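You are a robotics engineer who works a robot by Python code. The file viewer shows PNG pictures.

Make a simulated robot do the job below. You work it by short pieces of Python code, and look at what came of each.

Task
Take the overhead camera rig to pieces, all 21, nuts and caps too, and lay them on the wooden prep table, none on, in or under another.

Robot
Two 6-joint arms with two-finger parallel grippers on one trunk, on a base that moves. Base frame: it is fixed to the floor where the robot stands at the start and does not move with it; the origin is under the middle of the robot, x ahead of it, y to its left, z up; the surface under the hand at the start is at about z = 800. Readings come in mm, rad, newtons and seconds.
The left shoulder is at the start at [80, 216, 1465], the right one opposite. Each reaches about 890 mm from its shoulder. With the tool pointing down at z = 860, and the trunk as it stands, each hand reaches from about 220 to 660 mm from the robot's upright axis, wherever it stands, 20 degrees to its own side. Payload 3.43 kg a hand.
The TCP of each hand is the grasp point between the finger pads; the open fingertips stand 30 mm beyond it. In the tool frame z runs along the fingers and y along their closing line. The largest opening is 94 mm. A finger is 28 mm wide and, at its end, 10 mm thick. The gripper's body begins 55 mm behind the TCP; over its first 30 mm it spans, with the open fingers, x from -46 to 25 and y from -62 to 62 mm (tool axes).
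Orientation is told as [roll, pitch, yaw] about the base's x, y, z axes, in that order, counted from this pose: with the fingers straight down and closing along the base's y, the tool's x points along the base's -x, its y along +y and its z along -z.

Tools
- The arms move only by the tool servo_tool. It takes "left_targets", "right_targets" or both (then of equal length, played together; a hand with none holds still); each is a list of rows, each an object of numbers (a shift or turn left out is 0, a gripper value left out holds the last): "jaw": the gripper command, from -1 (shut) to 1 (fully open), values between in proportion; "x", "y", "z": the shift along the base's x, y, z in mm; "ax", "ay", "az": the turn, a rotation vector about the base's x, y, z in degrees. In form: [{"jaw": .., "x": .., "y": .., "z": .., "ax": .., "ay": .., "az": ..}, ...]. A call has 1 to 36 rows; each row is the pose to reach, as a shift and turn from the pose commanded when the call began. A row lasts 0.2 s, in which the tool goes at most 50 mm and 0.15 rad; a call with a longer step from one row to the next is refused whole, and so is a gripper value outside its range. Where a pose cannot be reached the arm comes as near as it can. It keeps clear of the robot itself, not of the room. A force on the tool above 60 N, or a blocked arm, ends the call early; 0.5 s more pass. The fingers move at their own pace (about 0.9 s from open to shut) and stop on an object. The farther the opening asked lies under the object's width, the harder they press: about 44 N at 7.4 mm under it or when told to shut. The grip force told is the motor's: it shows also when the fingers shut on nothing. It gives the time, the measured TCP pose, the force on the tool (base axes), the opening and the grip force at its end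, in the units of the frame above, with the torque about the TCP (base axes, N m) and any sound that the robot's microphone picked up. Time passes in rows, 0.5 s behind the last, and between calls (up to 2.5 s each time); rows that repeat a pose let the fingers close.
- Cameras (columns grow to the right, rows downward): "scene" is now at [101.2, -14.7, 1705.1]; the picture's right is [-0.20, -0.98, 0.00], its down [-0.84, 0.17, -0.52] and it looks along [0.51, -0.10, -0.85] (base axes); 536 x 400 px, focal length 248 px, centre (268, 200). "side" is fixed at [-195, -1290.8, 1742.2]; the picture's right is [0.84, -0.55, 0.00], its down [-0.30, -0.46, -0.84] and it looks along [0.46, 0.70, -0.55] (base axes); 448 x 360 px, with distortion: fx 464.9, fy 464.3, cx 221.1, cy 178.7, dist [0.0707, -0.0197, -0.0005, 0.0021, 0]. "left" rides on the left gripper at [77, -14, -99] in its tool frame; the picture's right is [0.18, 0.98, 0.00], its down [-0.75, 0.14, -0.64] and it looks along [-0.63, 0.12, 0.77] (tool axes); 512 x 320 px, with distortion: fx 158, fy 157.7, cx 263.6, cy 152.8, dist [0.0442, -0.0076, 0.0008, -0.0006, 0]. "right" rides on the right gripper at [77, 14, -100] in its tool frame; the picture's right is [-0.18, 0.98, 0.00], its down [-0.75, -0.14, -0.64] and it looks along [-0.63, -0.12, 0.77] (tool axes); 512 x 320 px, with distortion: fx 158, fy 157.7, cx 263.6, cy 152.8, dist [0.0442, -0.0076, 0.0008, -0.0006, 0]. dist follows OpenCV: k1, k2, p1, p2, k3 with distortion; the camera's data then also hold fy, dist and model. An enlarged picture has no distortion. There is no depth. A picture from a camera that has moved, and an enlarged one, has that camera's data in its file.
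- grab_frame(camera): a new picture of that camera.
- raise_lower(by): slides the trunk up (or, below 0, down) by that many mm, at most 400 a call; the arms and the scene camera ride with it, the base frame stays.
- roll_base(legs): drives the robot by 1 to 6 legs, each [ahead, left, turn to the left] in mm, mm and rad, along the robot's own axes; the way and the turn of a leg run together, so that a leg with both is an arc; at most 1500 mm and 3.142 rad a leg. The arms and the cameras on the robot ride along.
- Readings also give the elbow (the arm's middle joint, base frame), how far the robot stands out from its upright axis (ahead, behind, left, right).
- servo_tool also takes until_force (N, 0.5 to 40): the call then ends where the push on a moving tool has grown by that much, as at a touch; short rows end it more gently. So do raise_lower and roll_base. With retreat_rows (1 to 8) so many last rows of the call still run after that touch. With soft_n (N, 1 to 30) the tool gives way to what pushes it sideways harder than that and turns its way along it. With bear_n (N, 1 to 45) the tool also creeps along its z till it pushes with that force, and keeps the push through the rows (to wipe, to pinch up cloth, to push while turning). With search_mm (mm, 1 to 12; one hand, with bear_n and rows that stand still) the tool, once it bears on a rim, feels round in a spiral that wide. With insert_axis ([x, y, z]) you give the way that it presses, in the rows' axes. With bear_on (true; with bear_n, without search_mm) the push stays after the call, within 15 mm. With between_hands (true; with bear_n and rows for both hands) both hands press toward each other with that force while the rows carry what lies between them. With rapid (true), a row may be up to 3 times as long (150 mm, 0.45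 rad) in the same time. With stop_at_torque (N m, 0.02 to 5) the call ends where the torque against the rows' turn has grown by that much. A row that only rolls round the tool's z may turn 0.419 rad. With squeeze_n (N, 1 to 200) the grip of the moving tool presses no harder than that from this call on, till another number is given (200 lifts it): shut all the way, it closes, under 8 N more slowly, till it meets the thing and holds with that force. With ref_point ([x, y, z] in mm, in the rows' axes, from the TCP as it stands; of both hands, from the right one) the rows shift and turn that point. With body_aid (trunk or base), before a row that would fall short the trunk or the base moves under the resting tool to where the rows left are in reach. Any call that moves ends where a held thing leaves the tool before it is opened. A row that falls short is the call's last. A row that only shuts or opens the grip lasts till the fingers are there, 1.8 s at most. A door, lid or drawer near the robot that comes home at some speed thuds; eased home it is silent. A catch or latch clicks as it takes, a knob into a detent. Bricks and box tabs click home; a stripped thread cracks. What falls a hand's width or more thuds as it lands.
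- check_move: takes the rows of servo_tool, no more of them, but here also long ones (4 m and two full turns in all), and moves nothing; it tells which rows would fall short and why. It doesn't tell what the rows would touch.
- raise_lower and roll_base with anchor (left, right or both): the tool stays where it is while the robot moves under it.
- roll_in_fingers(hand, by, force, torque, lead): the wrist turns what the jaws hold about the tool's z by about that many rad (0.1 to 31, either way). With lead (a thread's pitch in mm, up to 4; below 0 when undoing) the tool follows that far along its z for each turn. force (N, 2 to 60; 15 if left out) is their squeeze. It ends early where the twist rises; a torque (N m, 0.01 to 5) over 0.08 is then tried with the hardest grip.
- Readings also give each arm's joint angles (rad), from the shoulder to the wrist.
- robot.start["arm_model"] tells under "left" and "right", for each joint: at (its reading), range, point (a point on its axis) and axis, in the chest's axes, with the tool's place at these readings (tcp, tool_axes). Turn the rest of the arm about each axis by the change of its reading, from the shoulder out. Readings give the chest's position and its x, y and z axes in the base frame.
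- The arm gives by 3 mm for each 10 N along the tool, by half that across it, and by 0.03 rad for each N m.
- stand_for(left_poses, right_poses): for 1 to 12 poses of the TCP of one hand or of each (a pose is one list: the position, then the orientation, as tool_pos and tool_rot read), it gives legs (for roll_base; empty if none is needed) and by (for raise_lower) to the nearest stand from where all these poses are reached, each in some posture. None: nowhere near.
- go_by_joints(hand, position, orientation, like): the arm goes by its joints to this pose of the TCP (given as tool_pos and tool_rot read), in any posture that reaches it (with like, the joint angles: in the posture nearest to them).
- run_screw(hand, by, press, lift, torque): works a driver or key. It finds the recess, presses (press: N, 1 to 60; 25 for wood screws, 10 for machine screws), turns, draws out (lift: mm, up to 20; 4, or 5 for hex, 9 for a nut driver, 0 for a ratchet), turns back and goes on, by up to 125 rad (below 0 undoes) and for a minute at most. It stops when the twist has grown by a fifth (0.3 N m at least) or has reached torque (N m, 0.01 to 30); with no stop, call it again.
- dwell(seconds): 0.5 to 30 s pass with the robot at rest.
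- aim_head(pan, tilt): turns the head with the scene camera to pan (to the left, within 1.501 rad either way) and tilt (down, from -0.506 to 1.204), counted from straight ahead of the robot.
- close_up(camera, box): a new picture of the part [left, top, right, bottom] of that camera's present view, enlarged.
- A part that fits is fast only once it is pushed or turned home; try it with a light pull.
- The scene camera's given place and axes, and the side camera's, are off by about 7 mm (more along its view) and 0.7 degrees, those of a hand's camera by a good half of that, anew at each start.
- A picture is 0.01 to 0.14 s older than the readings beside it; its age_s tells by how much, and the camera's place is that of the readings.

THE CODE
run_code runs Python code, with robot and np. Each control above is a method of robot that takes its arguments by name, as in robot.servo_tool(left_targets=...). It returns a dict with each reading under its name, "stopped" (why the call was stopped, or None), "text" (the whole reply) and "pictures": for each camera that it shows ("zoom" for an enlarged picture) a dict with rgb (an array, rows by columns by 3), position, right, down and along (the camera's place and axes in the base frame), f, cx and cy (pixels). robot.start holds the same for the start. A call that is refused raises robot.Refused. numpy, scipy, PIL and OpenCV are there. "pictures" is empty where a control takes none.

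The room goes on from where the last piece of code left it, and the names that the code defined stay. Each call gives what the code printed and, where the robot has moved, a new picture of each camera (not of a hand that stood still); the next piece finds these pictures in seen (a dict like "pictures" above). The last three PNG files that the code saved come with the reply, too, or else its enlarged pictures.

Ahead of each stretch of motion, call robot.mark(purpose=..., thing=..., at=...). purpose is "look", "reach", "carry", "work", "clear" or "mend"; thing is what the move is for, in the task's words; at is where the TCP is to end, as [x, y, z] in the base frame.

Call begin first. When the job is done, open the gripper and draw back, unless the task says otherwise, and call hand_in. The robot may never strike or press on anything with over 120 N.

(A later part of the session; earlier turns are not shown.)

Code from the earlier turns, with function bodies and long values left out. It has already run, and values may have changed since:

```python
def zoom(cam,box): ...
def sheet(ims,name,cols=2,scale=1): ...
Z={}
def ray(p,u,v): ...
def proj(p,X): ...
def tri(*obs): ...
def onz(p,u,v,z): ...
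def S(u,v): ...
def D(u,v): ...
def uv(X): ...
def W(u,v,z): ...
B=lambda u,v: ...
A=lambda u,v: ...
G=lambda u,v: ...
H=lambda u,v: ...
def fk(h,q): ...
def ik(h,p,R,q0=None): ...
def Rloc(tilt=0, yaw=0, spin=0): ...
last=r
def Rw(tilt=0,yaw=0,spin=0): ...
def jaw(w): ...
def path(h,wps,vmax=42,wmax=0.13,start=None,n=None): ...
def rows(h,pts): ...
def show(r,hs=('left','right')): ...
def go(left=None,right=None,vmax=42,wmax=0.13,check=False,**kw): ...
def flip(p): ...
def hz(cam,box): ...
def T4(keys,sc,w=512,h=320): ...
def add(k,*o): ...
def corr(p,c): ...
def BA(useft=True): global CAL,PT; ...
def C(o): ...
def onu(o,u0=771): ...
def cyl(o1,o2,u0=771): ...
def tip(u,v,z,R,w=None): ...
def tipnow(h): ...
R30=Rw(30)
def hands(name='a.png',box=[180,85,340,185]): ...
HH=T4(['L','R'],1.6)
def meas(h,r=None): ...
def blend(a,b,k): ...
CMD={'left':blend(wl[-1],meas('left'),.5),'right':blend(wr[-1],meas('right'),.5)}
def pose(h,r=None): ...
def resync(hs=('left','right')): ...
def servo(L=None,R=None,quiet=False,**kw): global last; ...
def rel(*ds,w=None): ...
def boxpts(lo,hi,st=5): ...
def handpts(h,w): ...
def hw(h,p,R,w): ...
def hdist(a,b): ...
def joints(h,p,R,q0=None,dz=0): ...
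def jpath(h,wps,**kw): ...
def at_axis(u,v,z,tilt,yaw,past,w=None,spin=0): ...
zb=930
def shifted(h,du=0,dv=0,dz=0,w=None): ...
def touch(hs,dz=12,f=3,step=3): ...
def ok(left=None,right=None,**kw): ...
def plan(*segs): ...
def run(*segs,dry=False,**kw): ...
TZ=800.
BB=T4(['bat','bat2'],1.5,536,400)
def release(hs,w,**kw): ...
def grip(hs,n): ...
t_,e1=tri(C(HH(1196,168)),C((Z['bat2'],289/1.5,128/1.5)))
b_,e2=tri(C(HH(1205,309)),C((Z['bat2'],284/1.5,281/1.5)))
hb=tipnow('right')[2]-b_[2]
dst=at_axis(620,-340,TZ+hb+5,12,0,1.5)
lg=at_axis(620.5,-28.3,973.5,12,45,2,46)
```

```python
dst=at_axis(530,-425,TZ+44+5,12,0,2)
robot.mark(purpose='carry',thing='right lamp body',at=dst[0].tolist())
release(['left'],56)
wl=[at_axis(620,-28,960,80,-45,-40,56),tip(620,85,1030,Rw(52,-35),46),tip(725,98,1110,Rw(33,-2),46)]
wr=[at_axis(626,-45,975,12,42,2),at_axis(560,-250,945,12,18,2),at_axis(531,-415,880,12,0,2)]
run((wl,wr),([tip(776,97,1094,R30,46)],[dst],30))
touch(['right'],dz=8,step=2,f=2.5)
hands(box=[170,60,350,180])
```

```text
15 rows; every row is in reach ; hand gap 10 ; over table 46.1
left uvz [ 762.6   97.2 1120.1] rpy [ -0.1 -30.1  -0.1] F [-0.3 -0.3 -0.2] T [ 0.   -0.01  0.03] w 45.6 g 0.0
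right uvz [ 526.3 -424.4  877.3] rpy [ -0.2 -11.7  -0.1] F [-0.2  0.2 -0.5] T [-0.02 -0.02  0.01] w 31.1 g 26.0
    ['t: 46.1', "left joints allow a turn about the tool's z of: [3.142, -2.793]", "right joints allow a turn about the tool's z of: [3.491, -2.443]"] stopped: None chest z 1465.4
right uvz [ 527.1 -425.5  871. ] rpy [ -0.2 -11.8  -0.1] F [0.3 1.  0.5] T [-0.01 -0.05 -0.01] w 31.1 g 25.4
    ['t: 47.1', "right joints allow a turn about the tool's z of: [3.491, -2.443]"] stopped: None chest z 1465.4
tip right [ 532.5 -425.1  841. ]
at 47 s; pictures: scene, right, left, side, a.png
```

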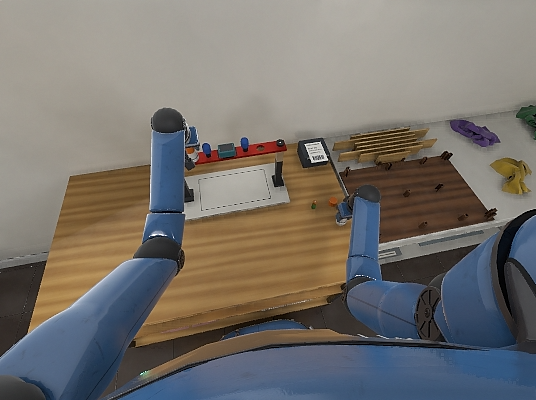

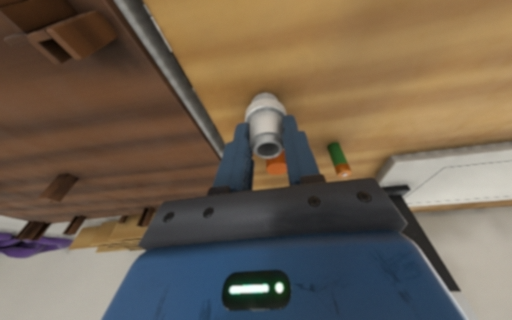

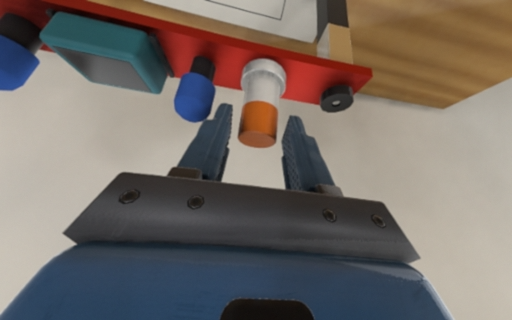

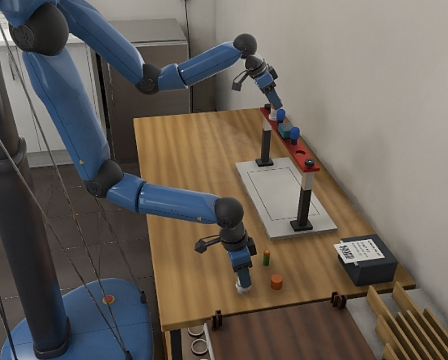

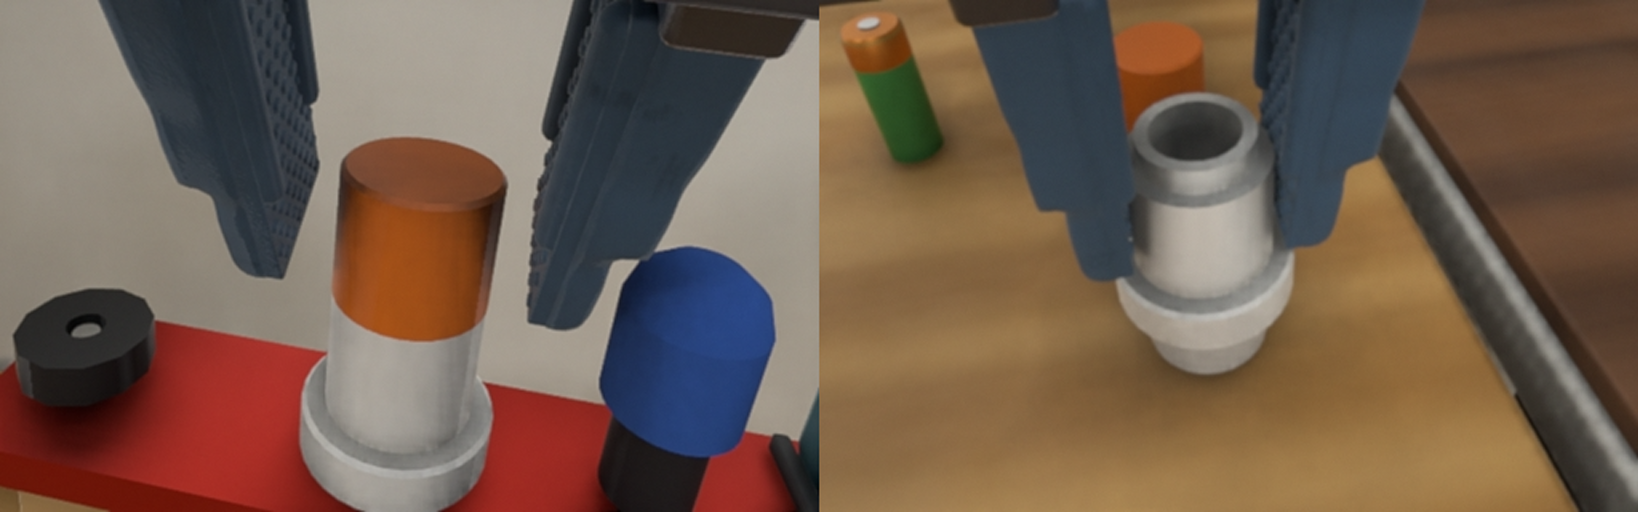

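```python
capg=at_axis(620,-15,zb+71,30,-45,5)
robot.mark(purpose='carry',thing='left lamp',at=capg[0].tolist())
servo([{'jaw':-1}],[{'jaw':jaw(46)}],squeeze_n=30)
assert 29<last['left_gripper_width']<34
run(([shifted('left',dz=35)],[shifted('right',du=-3,dz=42,w=50)],16),
    ([at_axis(705,82,1128,30,-10,5),capg],[at_axis(535,-300,945,35,25,0,62),at_axis(620,-15,zb+24,80,45,-45,62)]))
hands(box=[170,60,350,180])
```

```text
left uvz [ 763.1   97.3 1120. ] rpy [ -0.  -30.   -0.1] F [-0.1 -0.7 -0.6] T [-0.    0.03 -0.01] w 31.7 g 28.0
right uvz [ 525.1 -424.2  869.9] rpy [ -0.3 -11.8  -0.1] F [ 0.2 -0.  -0.1] T [-0.02 -0.02  0.02] w 46.1 g 0.0
    ['t: 48.3', "left joints allow a turn about the tool's z of: [3.142, -2.793]", "right joints allow a turn about the tool's z of: [3.491, -2.443]"] stopped: None chest z 1465.4
17 rows; every row is in reach ; hand gap 39 ; over table 46.1
left uvz [ 612.8   -7.2 1026.6] rpy [ -0.3 -29.8 -44.7] F [ 0.7 -0.6 -0.9] T [ 0.01  0.   -0.01] w 31.7 g 27.5
right uvz [566.9 -66.  958.4] rpy [  0.7 -80.3  44.1] F [0.5 0.2 0.2] T [ 0.03 -0.01 -0.02] w 62.0 g 0.0
    ['t: 52.1', "left joints allow a turn about the tool's z of: [2.443, -3.316]", "right joints allow a turn about the tool's z of: [4.712, -1.222]"] stopped: None chest z 1465.4
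at 52 s; pictures: scene, right, left, side, a.png
```

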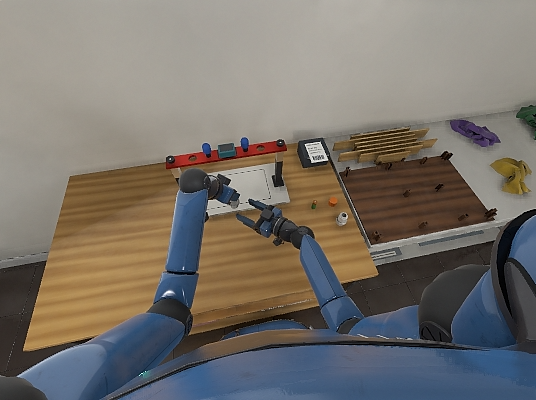

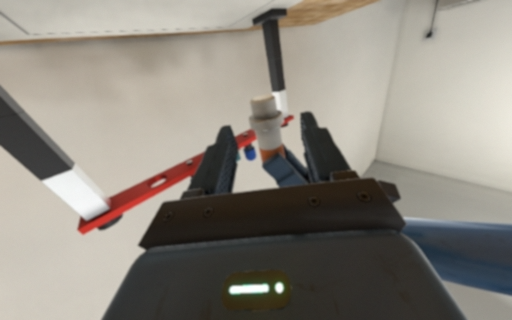

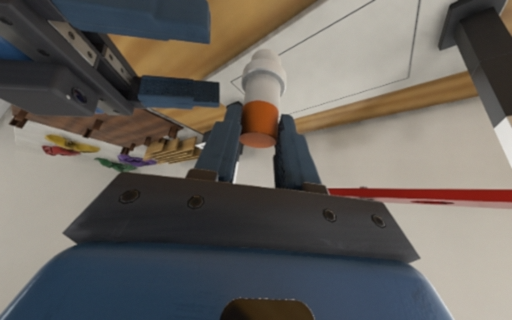

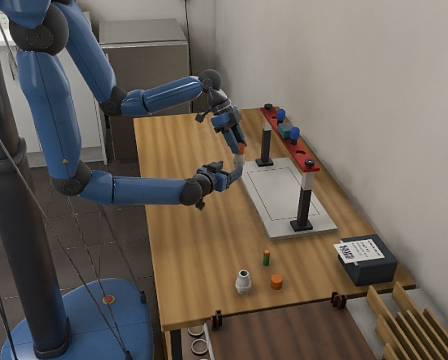

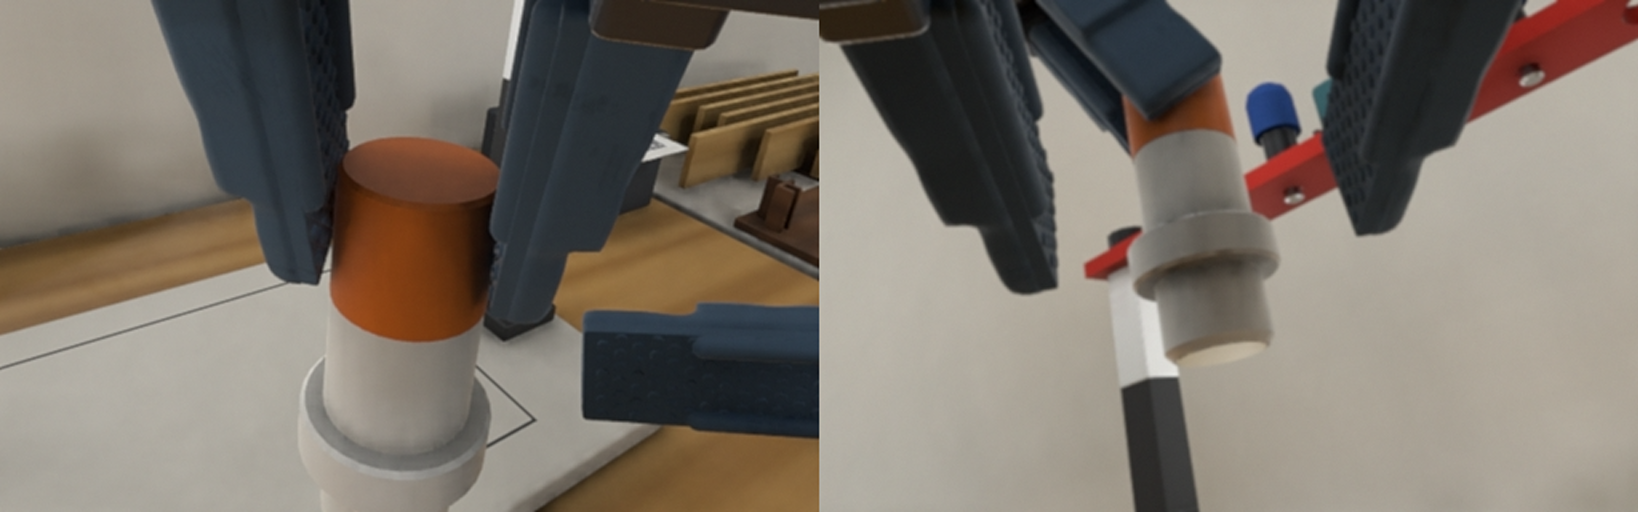

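```python
X,er=tri(C(HH(394,432)),C(HH(1203,256)));print(uv(X),er)
X2,er=tri(C(HH(408,295)),C(HH(1183,147)));print(uv(X2),er)
fu,fv,fz=uv(X)
assert abs(fu-620)<5 and abs(fv+15)<5
fz=uv(X2)[2]-33
hold=at_axis((fu+619)/2,(fv-14)/2,fz-2.5,80,45,13,56)
robot.mark(purpose='reach',thing='left lamp body',at=hold[0].tolist())
run((None,[hold],30))
grip(['right'],40);show(last,['left'])
assert 39<last['right_gripper_width']<43
robot.mark(purpose='work',thing='left lamp cap',at=(CMD['left'][0]+[0,0,14]).tolist())
servo(rel(*[(0,0,z) for z in (3,6,10,14)]),until_force=18)
hands(box=[170,70,350,190])
```

```text
[620.5 -15.7 954.5] [1.6, 1.6]
[621.2 -15.7 990. ] [1.5, 1.5]
3 rows; every row is in reach ; hand gap 27 ; over table 64.1
right uvz [608.1 -27.3 959.7] rpy [  0.7 -80.4  44.7] F [-0.8 -0.2  0.6] T [ 0.03 -0.03 -0.02] w 56.3 g 0.1
    ['t: 53.2', "right joints allow a turn about the tool's z of: [4.712, -1.222]"] stopped: None chest z 1465.4
right uvz [608.2 -27.8 959.9] rpy [ -0.2 -80.   45.3] F [ 1.9 -1.   0.8] T [ 0.02  0.02 -0.01] w 40.7 g 43.7
    ['t: 54.4', "right joints allow a turn about the tool's z of: [4.712, -1.222]"] stopped: None chest z 1465.4
left uvz [ 611.8   -6.6 1026.1] rpy [ -0.2 -29.6 -44.7] F [-1.1  2.1 -2.8] T [ 0.08  0.07 -0.03] w 31.7 g 27.7
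    ['t: 54.4', "right joints allow a turn about the tool's z of: [4.712, -1.222]"] stopped: None chest z 1465.4
left uvz [ 613.2   -7.7 1041.1] rpy [ -0.3 -29.7 -44.7] F [ 0.4  0.9 -0.2] T [-0.01  0.04  0.02] w 31.7 g 27.7
    ['t: 55.7', "left joints allow a turn about the tool's z of: [2.443, -3.316]", 'heard: pop'] stopped: None chest z 1465.4
at 56 s; pictures: scene, right, left, side, a.png
```

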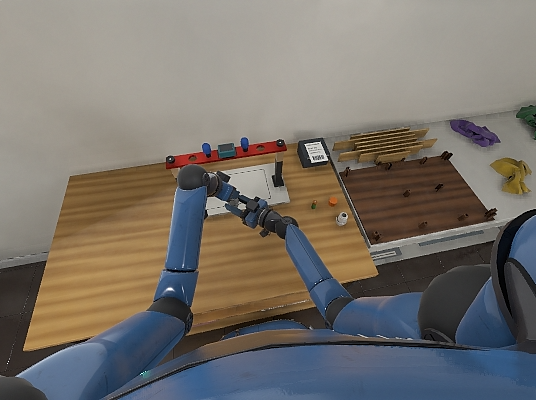

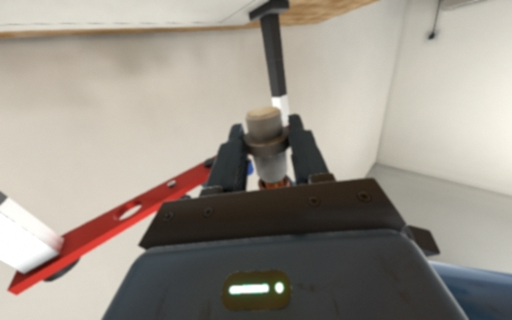

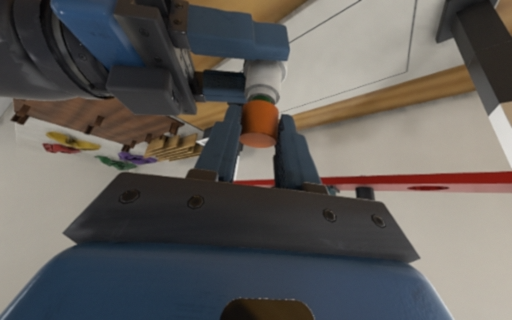

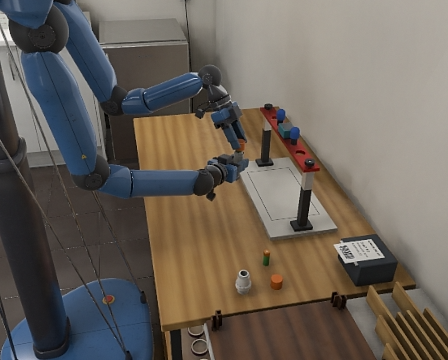

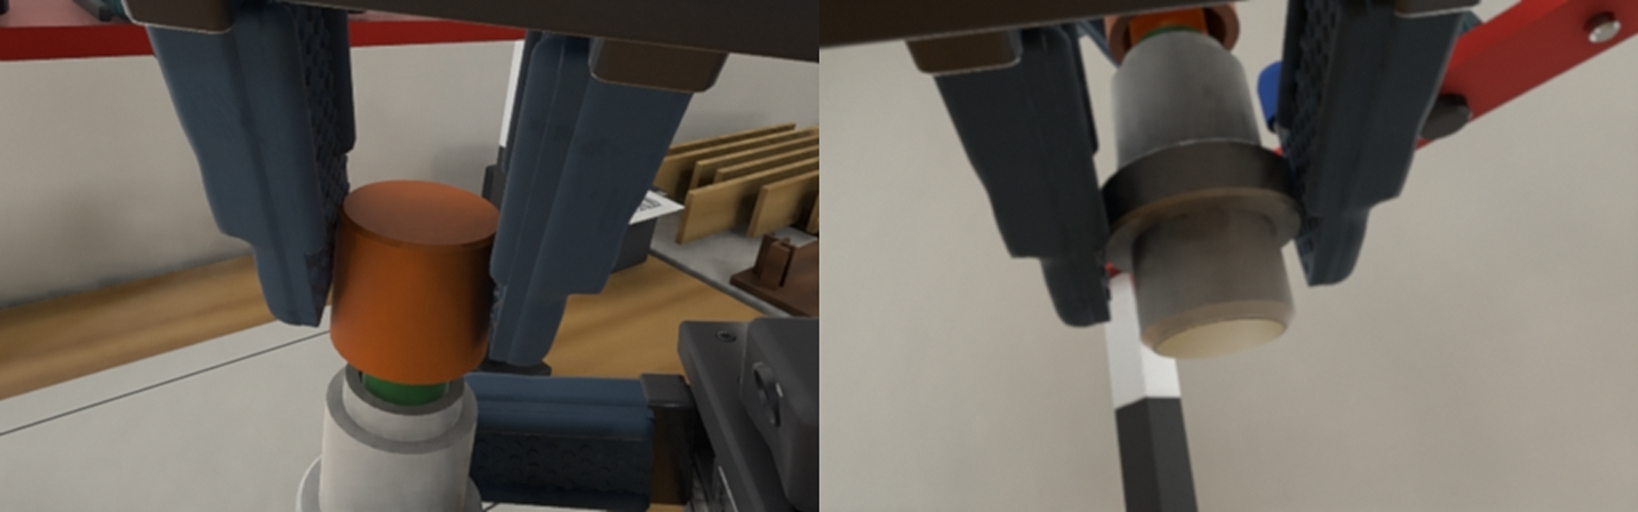

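```python
dst=at_axis(605,405,TZ+11+5,30,0,6)
robot.mark(purpose='carry',thing='left lamp cap',at=dst[0].tolist())
run(([shifted('left',dz=22)],None,25),([at_axis(617,70,1033,30,-32,6),at_axis(605,385,875,30,0,6),dst],None))
touch(['left'],dz=10,step=2.5,f=2.5)
Z['bat']=zoom('scene',[210,175,260,212]);Z['bat2']=zoom('side',[215,134,265,174]);Z['bat']['cam']='scene';Z['bat2']['cam']='side'
sheet([Z['bat'],Z['bat2']],'b.png',scale=1.5)
```

```text
15 rows; every row is in reach ; hand gap 35 ; over table 9.0
left uvz [595.3 405.2 841.1] rpy [ -0.1 -29.9   0.1] F [-0.1 -0.7  0.3] T [0.   0.   0.02] w 31.7 g 27.5
    ['t: 59.2', "left joints allow a turn about the tool's z of: [2.269, -3.665]"] stopped: None chest z 1465.4
left uvz [595.2 405.6 836.7] rpy [ -0.1 -29.9   0.1] F [-0.6 -0.1  0.8] T [ 0.02 -0.02  0.02] w 31.7 g 28.4
    ['t: 60.5', "left joints allow a turn about the tool's z of: [2.269, -3.665]", "stopped in row 4 (left hand): the force on the tool changed by as much as was asked; the commanded pose now lies on the row's line, as far along as the tool got"] stopped: stopped in row 4 (left hand): the force on the tool changed by as much as was asked; the commanded pose now lies on the row's line, as far along as the tool got chest z 1465.4
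tip left [610.1 405.5 810.7]
at 61 s; pictures: scene, left, side, b.png
```

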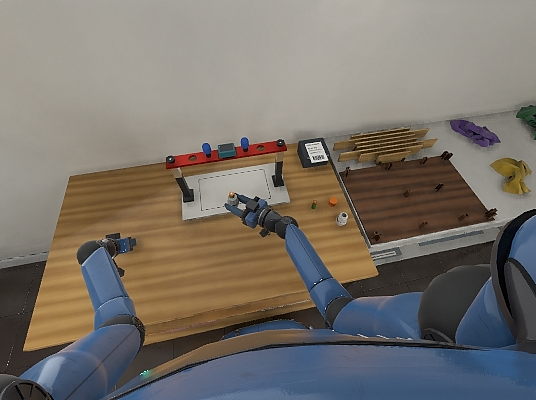

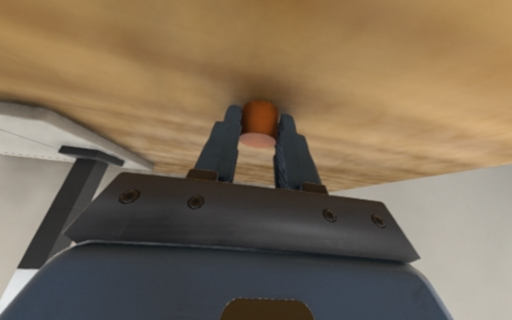

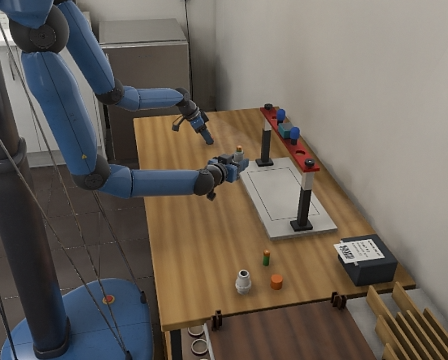

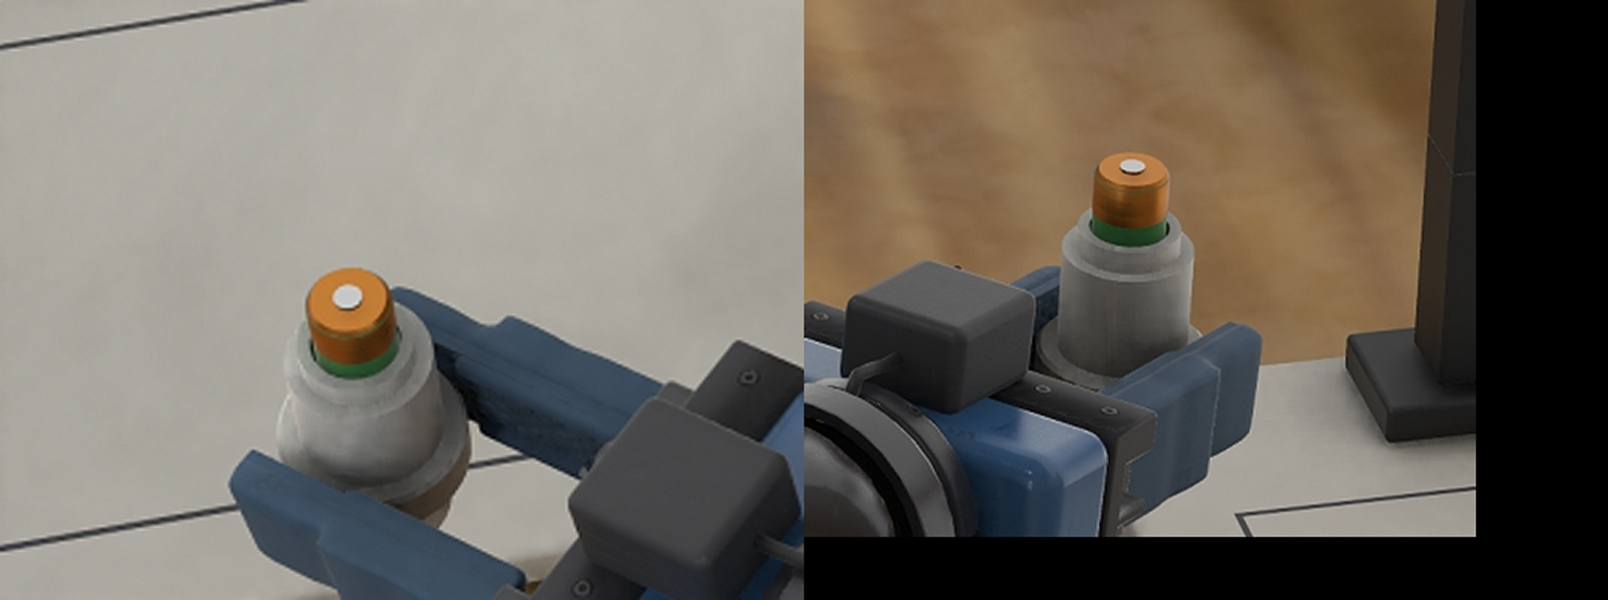

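```python
X,er=tri(C(BB(347,298)),C(BB(1132,167)));print('bat top',uv(X),er)
bu,bv,bz=uv(X)
robot.mark(purpose='clear',thing='left lamp cap',at=(CMD['left'][0]+[0,0,40]).tolist())
release(['left'],42)
bg=at_axis(bu,bv,bz-11.5,12,-45,1.5,34)
robot.mark(purpose='reach',thing='left lamp battery',at=bg[0].tolist())
run(([at_axis(598,400,855,30,0,5,42),at_axis(610,105,1030,16,-32,1,34),at_axis(bu-1,bv+7,1036,12,-45,1,34)],None),([bg],None,25))
hands('b.png',box=[170,70,350,190])
assert np.linalg.norm(last['left_wrist_force'])<3
grip(['left'],20)
assert 15<last['left_gripper_width']<19.5
robot.mark(purpose='work',thing='left lamp battery',at=(CMD['left'][0]+[0,0,48]).tolist())
run(([shifted('left',dz=48)],None,16))
hands(box=[170,60,350,180])
Z['bat2']=zoom('side',[215,120,275,168]);Z['bat2']['cam']='side';sheet([Z['bat2']],'c.png',cols=1,scale=1.5)
```

```text
bat top [ 618.5  -16.3 1012. ] [0.0, 0.0]
17 rows; every row is in reach ; hand gap 22 ; over table 27.0
left uvz [ 615.7  -13.9 1030.2] rpy [  0.1 -12.1 -45.2] F [ 0.1  0.1 -0.3] T [ 0.   -0.01 -0.02] w 33.6 g 0.0
    ['t: 65.2', "left joints allow a turn about the tool's z of: [2.618, -3.316]"] stopped: None chest z 1465.6
left uvz [ 615.6  -14.1 1029.9] rpy [  0.2 -12.1 -45.2] F [ 0.9  0.3 -0.5] T [ 0.04 -0.    0.  ] w 16.7 g 21.3
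    ['t: 66.9', "left joints allow a turn about the tool's z of: [2.618, -3.316]"] stopped: None chest z 1465.6
4 rows; every row is in reach ; hand gap 32 ; over table 64.6
left uvz [ 615.   -12.7 1077.7] rpy [  0.1 -12.2 -45.2] F [-0.7  0.4  0.7] T [0.02 0.01 0.02] w 16.7 g 20.9
    ['t: 68.1', "left joints allow a turn about the tool's z of: [2.618, -3.316]"] stopped: None chest z 1465.6
at 68 s; pictures: scene, left, side, b.png, a.png, c.png
```

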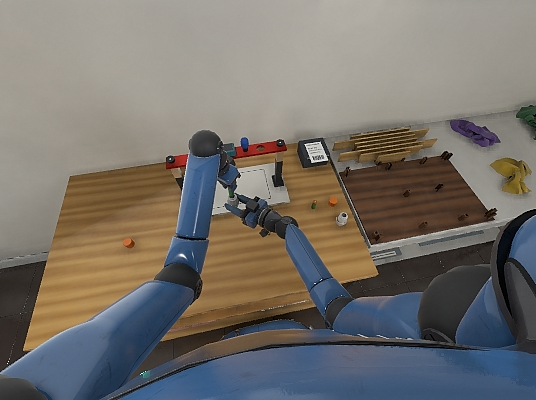

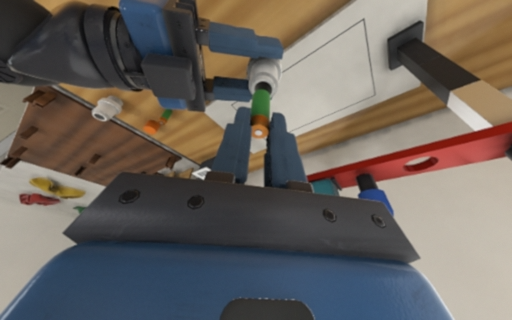

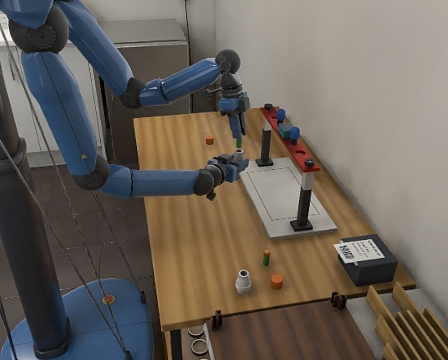

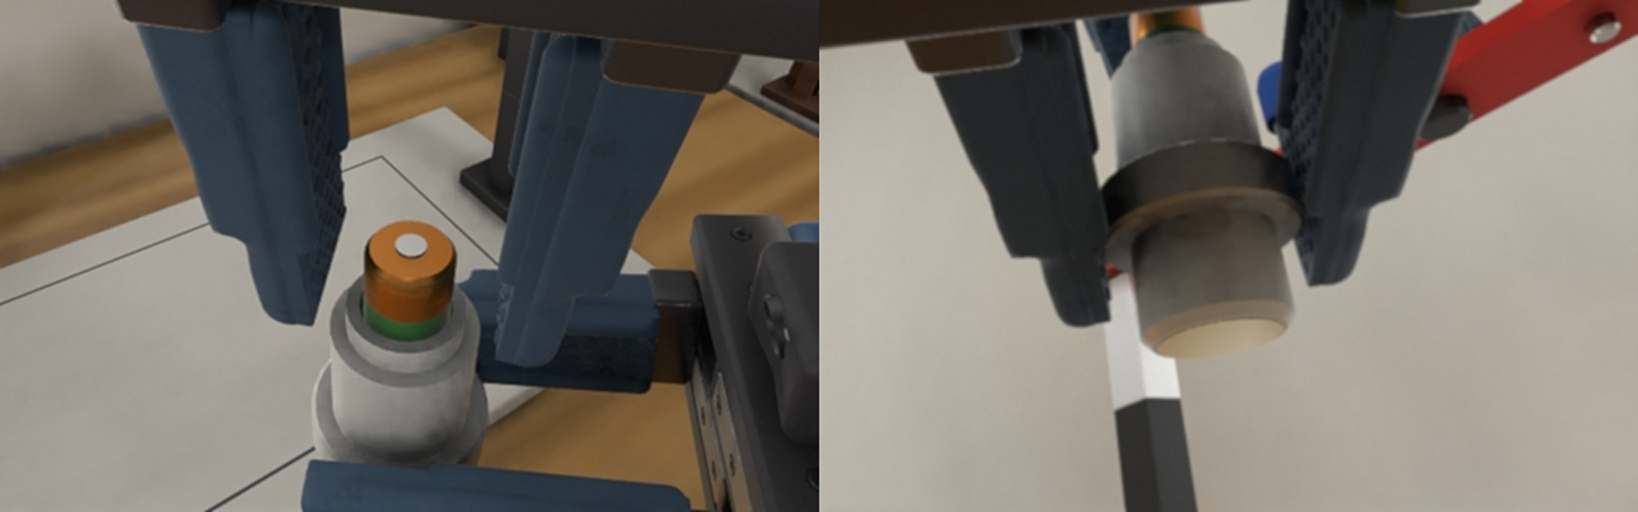

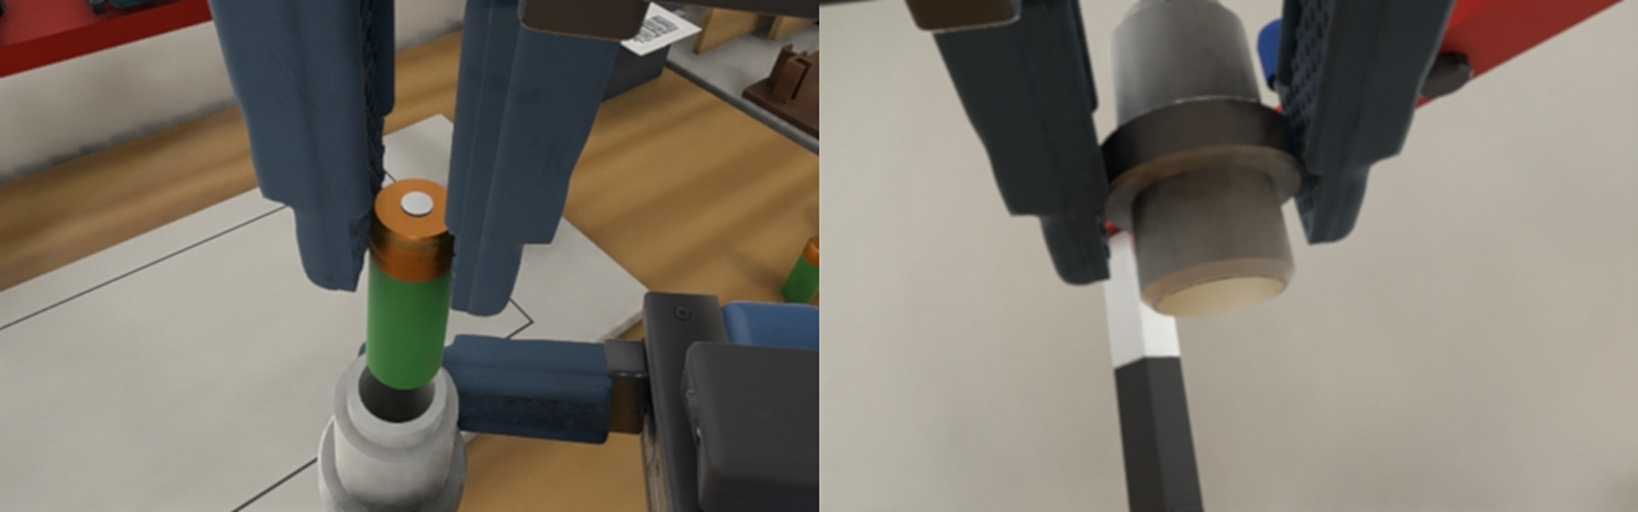

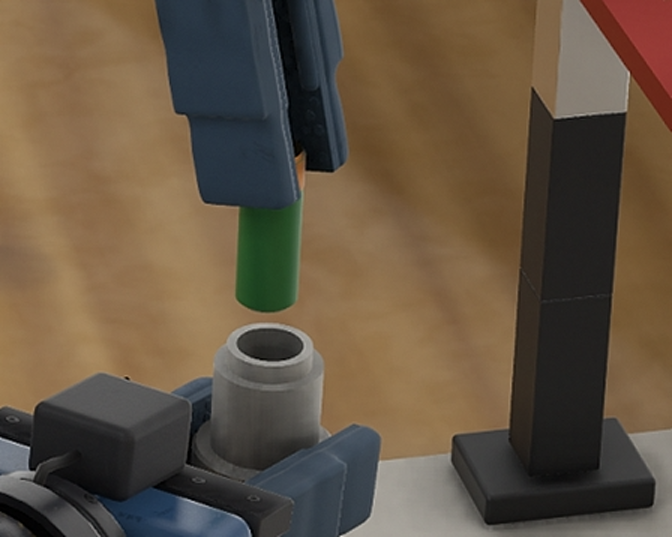

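```python
dst=at_axis(605,320,TZ+38+5,12,0,1.5)
robot.mark(purpose='carry',thing='left lamp battery',at=dst[0].tolist())
run(([at_axis(617,70,1042,12,-32,1.5),at_axis(605,305,888,12,0,1.5),dst],None))
r=touch(['left'],dz=10,step=2,f=2)
assert r['stopped'] or r['left_wrist_force'][2]>1
robot.mark(purpose='clear',thing='left lamp battery',at=(CMD['left'][0]+[0,0,30]).tolist())
release(['left'],30)
lg=at_axis(bu+.3,bv,973,12,-45,2,46)
robot.mark(purpose='reach',thing='left lamp body',at=lg[0].tolist())
run(([at_axis(602,320,876,12,0,1,36),at_axis(610,90,1010,12,-34,1,46),at_axis(bu,bv+6,1018,12,-45,2,46)],None),([lg],None,25))
assert np.linalg.norm(last['left_wrist_force'])<3
grip(['left'],25)
hands(box=[170,60,350,180])
```

```text
12 rows; every row is in reach ; hand gap 66 ; over table 40.1
left uvz [602.2 319.1 871.4] rpy [  0.2 -11.9  -0.1] F [-0.1 -0.1  0.2] T [-0.04  0.03  0.  ] w 16.7 g 21.4
    ['t: 70.9', "left joints allow a turn about the tool's z of: [2.618, -3.142]"] stopped: None chest z 1465.6
left uvz [599.  320.4 867.3] rpy [  0.2 -11.8  -0.1] F [-1.1 -0.6  1.7] T [-0.02  0.    0.  ] w 16.7 g 21.0
    ['t: 72.2', "left joints allow a turn about the tool's z of: [2.618, -3.142]", "stopped in row 4 (left hand): the force on the tool changed by as much as was asked; the commanded pose now lies on the row's line, as far along as the tool got"] stopped: stopped in row 4 (left hand): the force on the tool changed by as much as was asked; the commanded pose now lies on the row's line, as far along as the tool got chest z 1465.6
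tip left [605.1 320.5 837.9]
14 rows; every row is in reach ; hand gap 5 ; over table 59.7
left uvz [ 617.5  -14.6 1004. ] rpy [ -0.2 -12.1 -44.6] F [0.1 1.  0. ] T [0.01 0.01 0.  ] w 45.7 g 0.1
    ['t: 76.3', "left joints allow a turn about the tool's z of: [2.618, -3.316]"] stopped: None chest z 1465.6
left uvz [ 617.3  -14.4 1003.4] rpy [ -0.1 -12.  -44.6] F [-0.1  3.3  0.8] T [ 0.    0.09 -0.07] w 31.1 g 25.1
    ['t: 77.7', "left joints allow a turn about the tool's z of: [2.618, -3.316]"] stopped: None chest z 1465.6
at 78 s; pictures: scene, left, side, a.png
```

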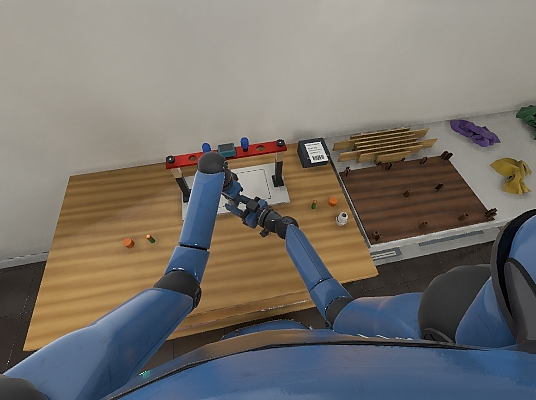

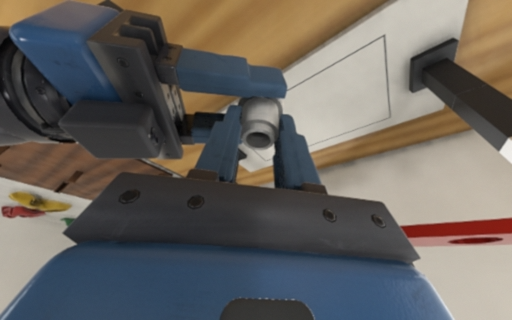

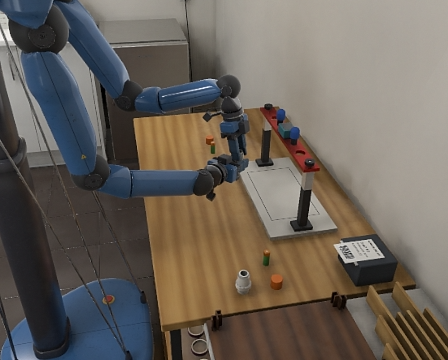

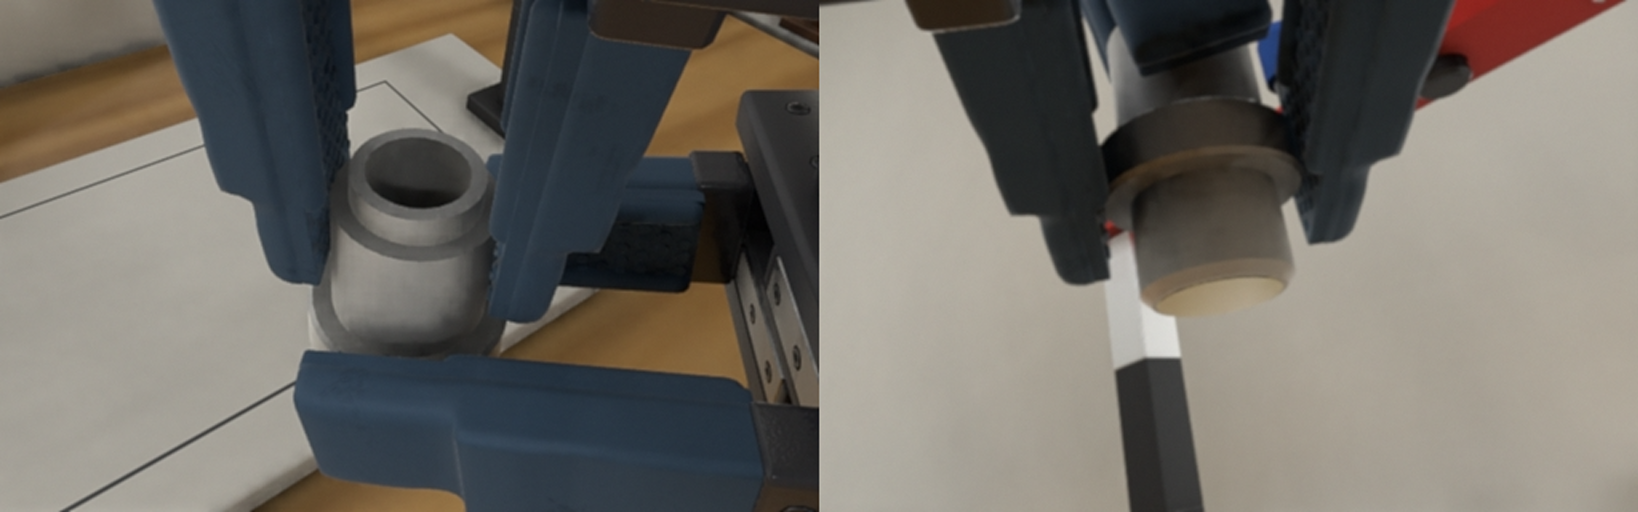

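```python
dst=at_axis(515,405,TZ+43+5,12,0,2)
robot.mark(purpose='carry',thing='left lamp body',at=dst[0].tolist())
release(['right'],56)
wr=[at_axis(619,-16,960,80,45,-40,56),tip(615,-100,1025,Rw(52,33),42),tip(725,-91,1096,Rw(33,2),42)]
wl=[at_axis(625,2,975,12,-42,2),at_axis(545,230,945,12,-18,2),at_axis(516,395,880,12,0,2)]
run((wl,wr),([dst],[tip(776,-90.3,1078.5,R30,42)],30))
touch(['left'],dz=10,step=2.5,f=2.5)
hands(box=[170,60,350,180])
```

```text
15 rows; every row is in reach ; hand gap 9 ; over table 45.1
left uvz [511.  404.1 877.3] rpy [ -0.  -12.3  -0.1] F [-0.3 -0.   0. ] T [-0.02  0.02  0.02] w 31.1 g 25.6
right uvz [ 761.7  -89.  1104.9] rpy [ -0.1 -29.9   0.1] F [ 0.2  0.1 -0.5] T [-0.   -0.02 -0.02] w 41.7 g 0.0
    ['t: 82.0', "left joints allow a turn about the tool's z of: [2.443, -3.491]", "right joints allow a turn about the tool's z of: [2.618, -3.142]"] stopped: None chest z 1465.6
left uvz [510.7 405.5 873.1] rpy [ -0.  -12.3  -0.1] F [0.2 0.9 0.7] T [ 0.   -0.03  0.  ] w 31.1 g 25.1
    ['t: 83.4', "left joints allow a turn about the tool's z of: [2.443, -3.491]", "stopped in row 4 (left hand): the force on the tool changed by as much as was asked; the commanded pose now lies on the row's line, as far along as the tool got"] stopped: stopped in row 4 (left hand): the force on the tool changed by as much as was asked; the commanded pose now lies on the row's line, as far along as the tool got chest z 1465.6
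tip left [517.1 405.5 843.8]
at 83 s; pictures: scene, right, left, side, a.png
```

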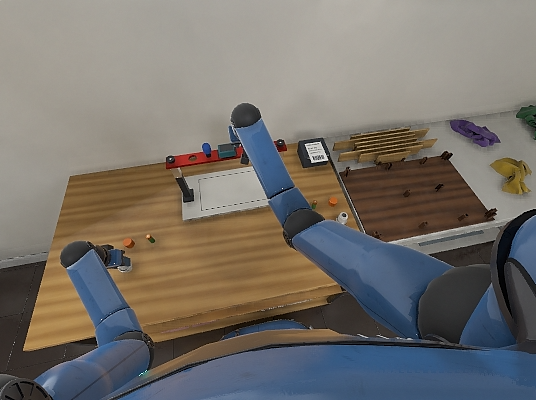

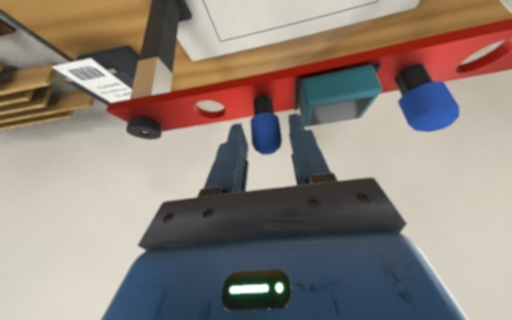

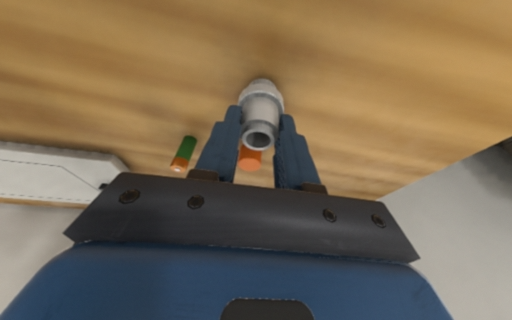

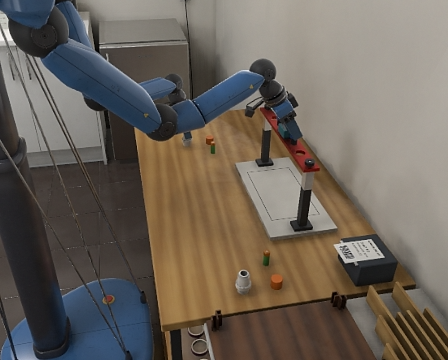

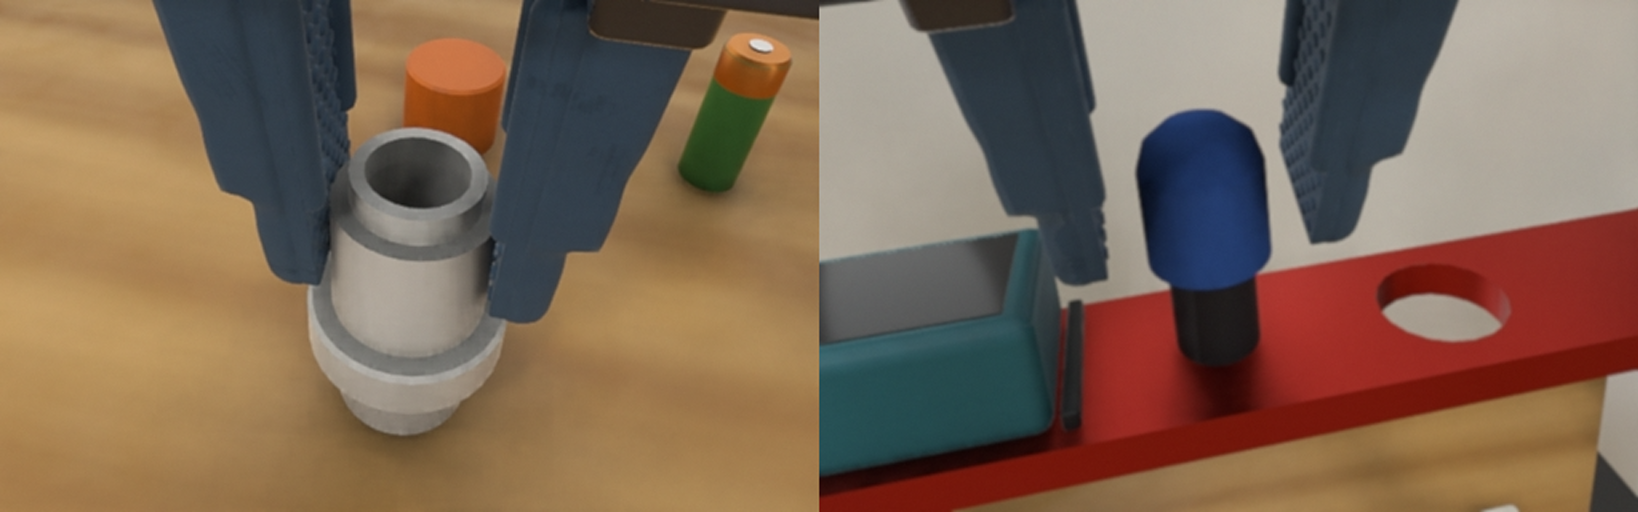

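```python
robot.mark(purpose='work',thing='right microphone foam cap',at=(CMD['right'][0]+[0,0,32]).tolist())
servo([{'jaw':jaw(46)}],[{'jaw':-1}],squeeze_n=22)
assert 24<last['right_gripper_width']<30
run(([shifted('left',du=-3,dz=42,w=46)],[shifted('right',dz=30)],12))
hands(box=[170,60,350,180])
Z['m']=zoom('side',[268,108,328,156]);Z['m']['cam']='side';sheet([Z['m']],'c.png',cols=1,scale=1.5)
```

```text
left uvz [510.9 405.5 872.8] rpy [ -0.  -12.3  -0.1] F [-0.5 -0.2  0. ] T [-0.02 -0.02 -0.01] w 46.2 g 0.0
right uvz [ 761.9  -89.8 1104.3] rpy [ -0.1 -30.   -0. ] F [ 0.  -0.9  0.4] T [-0.02 -0.01  0.04] w 27.2 g 20.4
    ['t: 84.5', "left joints allow a turn about the tool's z of: [2.443, -3.491]", "right joints allow a turn about the tool's z of: [2.618, -3.142]"] stopped: None chest z 1465.6
5 rows; every row is in reach ; hand gap 420 ; over table 46.9
left uvz [507.2 404.1 914.8] rpy [ -0.  -12.3  -0.1] F [0.3 0.3 0.1] T [-0.    0.01  0.02] w 46.2 g 0.1
right uvz [ 761.   -89.4 1135.1] rpy [ -0.1 -30.   -0. ] F [ 0.  -0.6 -0.2] T [-0.02  0.   -0.03] w 27.1 g 20.5
    ['t: 85.8', "left joints allow a turn about the tool's z of: [2.443, -3.491]", "right joints allow a turn about the tool's z of: [2.618, -3.142]"] stopped: None chest z 1465.6
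at 86 s; pictures: scene, right, left, side, a.png, c.png
```

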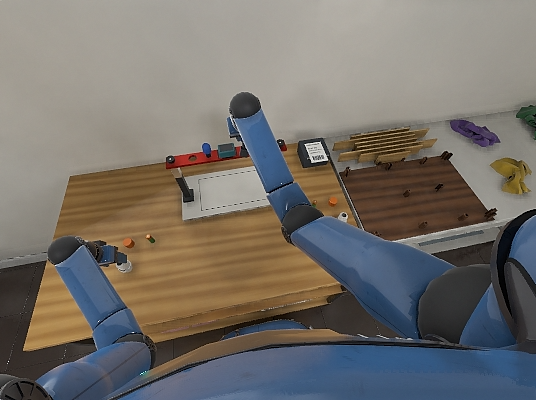

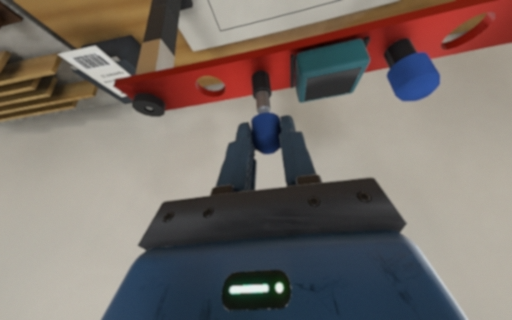

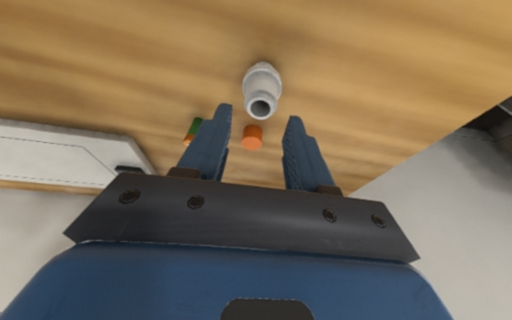

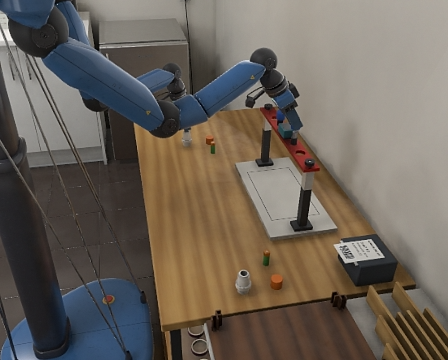

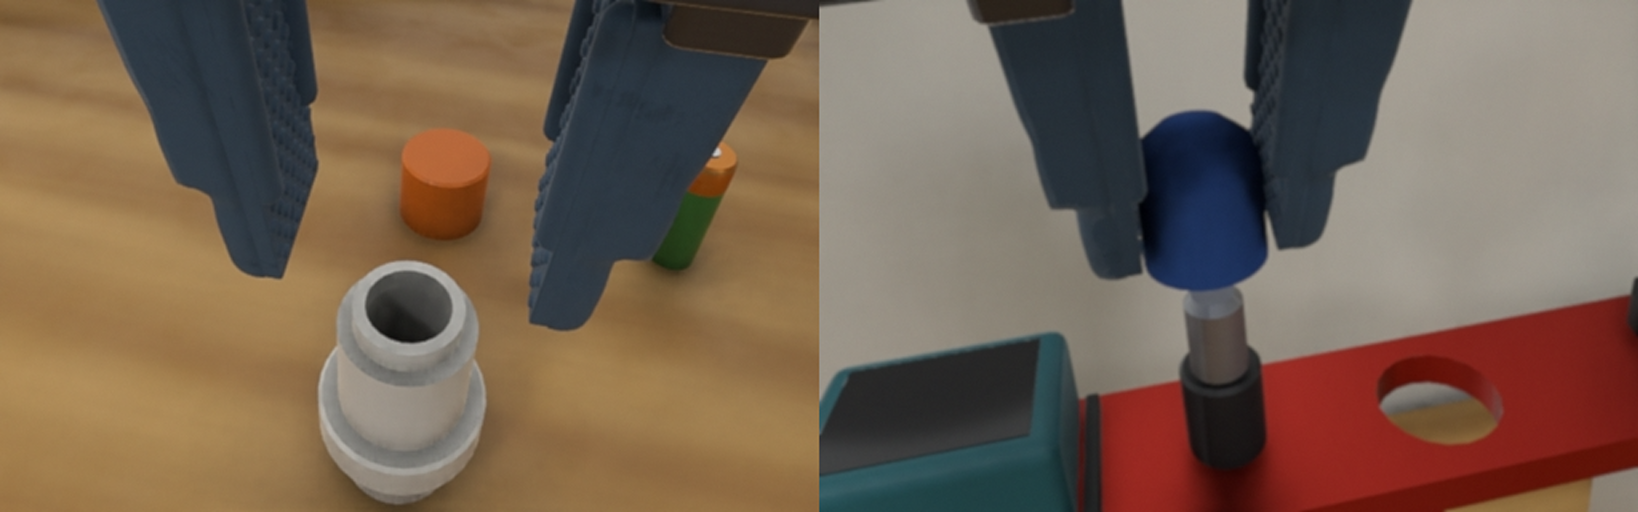

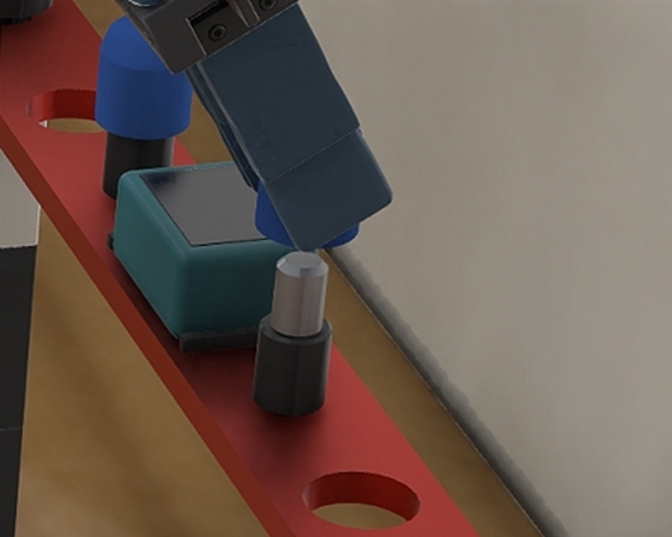

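```python
print('mic top',uv(tri(C(HH(1213,293)),C((Z['m'],303/1.5,259/1.5)))[0]))
dst=at_axis(440,-425,TZ+11+5,30,0,6)
robot.mark(purpose='carry',thing='right microphone foam cap',at=dst[0].tolist())
wr=[at_axis(725,-105,1113,31,0,6),at_axis(520,-330,965,32,0,6),at_axis(442,-420,850,30,0,6)]
wl=[tip(560,300,975,Rw(22,-3),42),tip(725,44,1096,Rw(33,-2),42)]
run((wl,wr),([tip(776,40.6,1078.5,R30,42)],[dst],30))
touch(['right'],dz=10,step=2.5,f=2.5)
hands(box=[170,60,350,180])
Z['m1']=zoom('scene',[228,128,268,158]);Z['m2']=hz('left',[0,10,160,110]);sheet([Z['m1'],Z['m2']],'c.png',scale=1.5)
```

```text
mic top [ 771.4  -89.3 1088.6]
18 rows; every row is in reach ; hand gap 357 ; over table 9.0
left uvz [ 761.3   39.6 1104. ] rpy [  0.1 -29.9   0.1] F [ 0.  -0.3 -0.6] T [0.01 0.   0.  ] w 41.9 g 0.0
right uvz [ 431.1 -425.   841.6] rpy [ -0.2 -30.2   0.1] F [-0.6 -0.3  0. ] T [-0.03 -0.01 -0.02] w 27.1 g 19.9
    ['t: 89.9', "left joints allow a turn about the tool's z of: [3.142, -2.618]", "right joints allow a turn about the tool's z of: [3.84, -2.094]"] stopped: None chest z 1465.6
right uvz [ 430.3 -425.   835.5] rpy [ -0.1 -30.2   0.1] F [0.2 0.4 1.7] T [ 0.   -0.01  0.03] w 27.1 g 19.9
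    ['t: 91.2', "right joints allow a turn about the tool's z of: [3.84, -2.094]", "stopped in row 4 (right hand): the force on the tool changed by as much as was asked; the commanded pose now lies on the row's line, as far along as the tool got"] stopped: stopped in row 4 (right hand): the force on the tool changed by as much as was asked; the commanded pose now lies on the row's line, as far along as the tool got chest z 1465.6
tip right [ 445.4 -424.9  809.6]
at 91 s; pictures: scene, right, left, side, a.png, c.png
```

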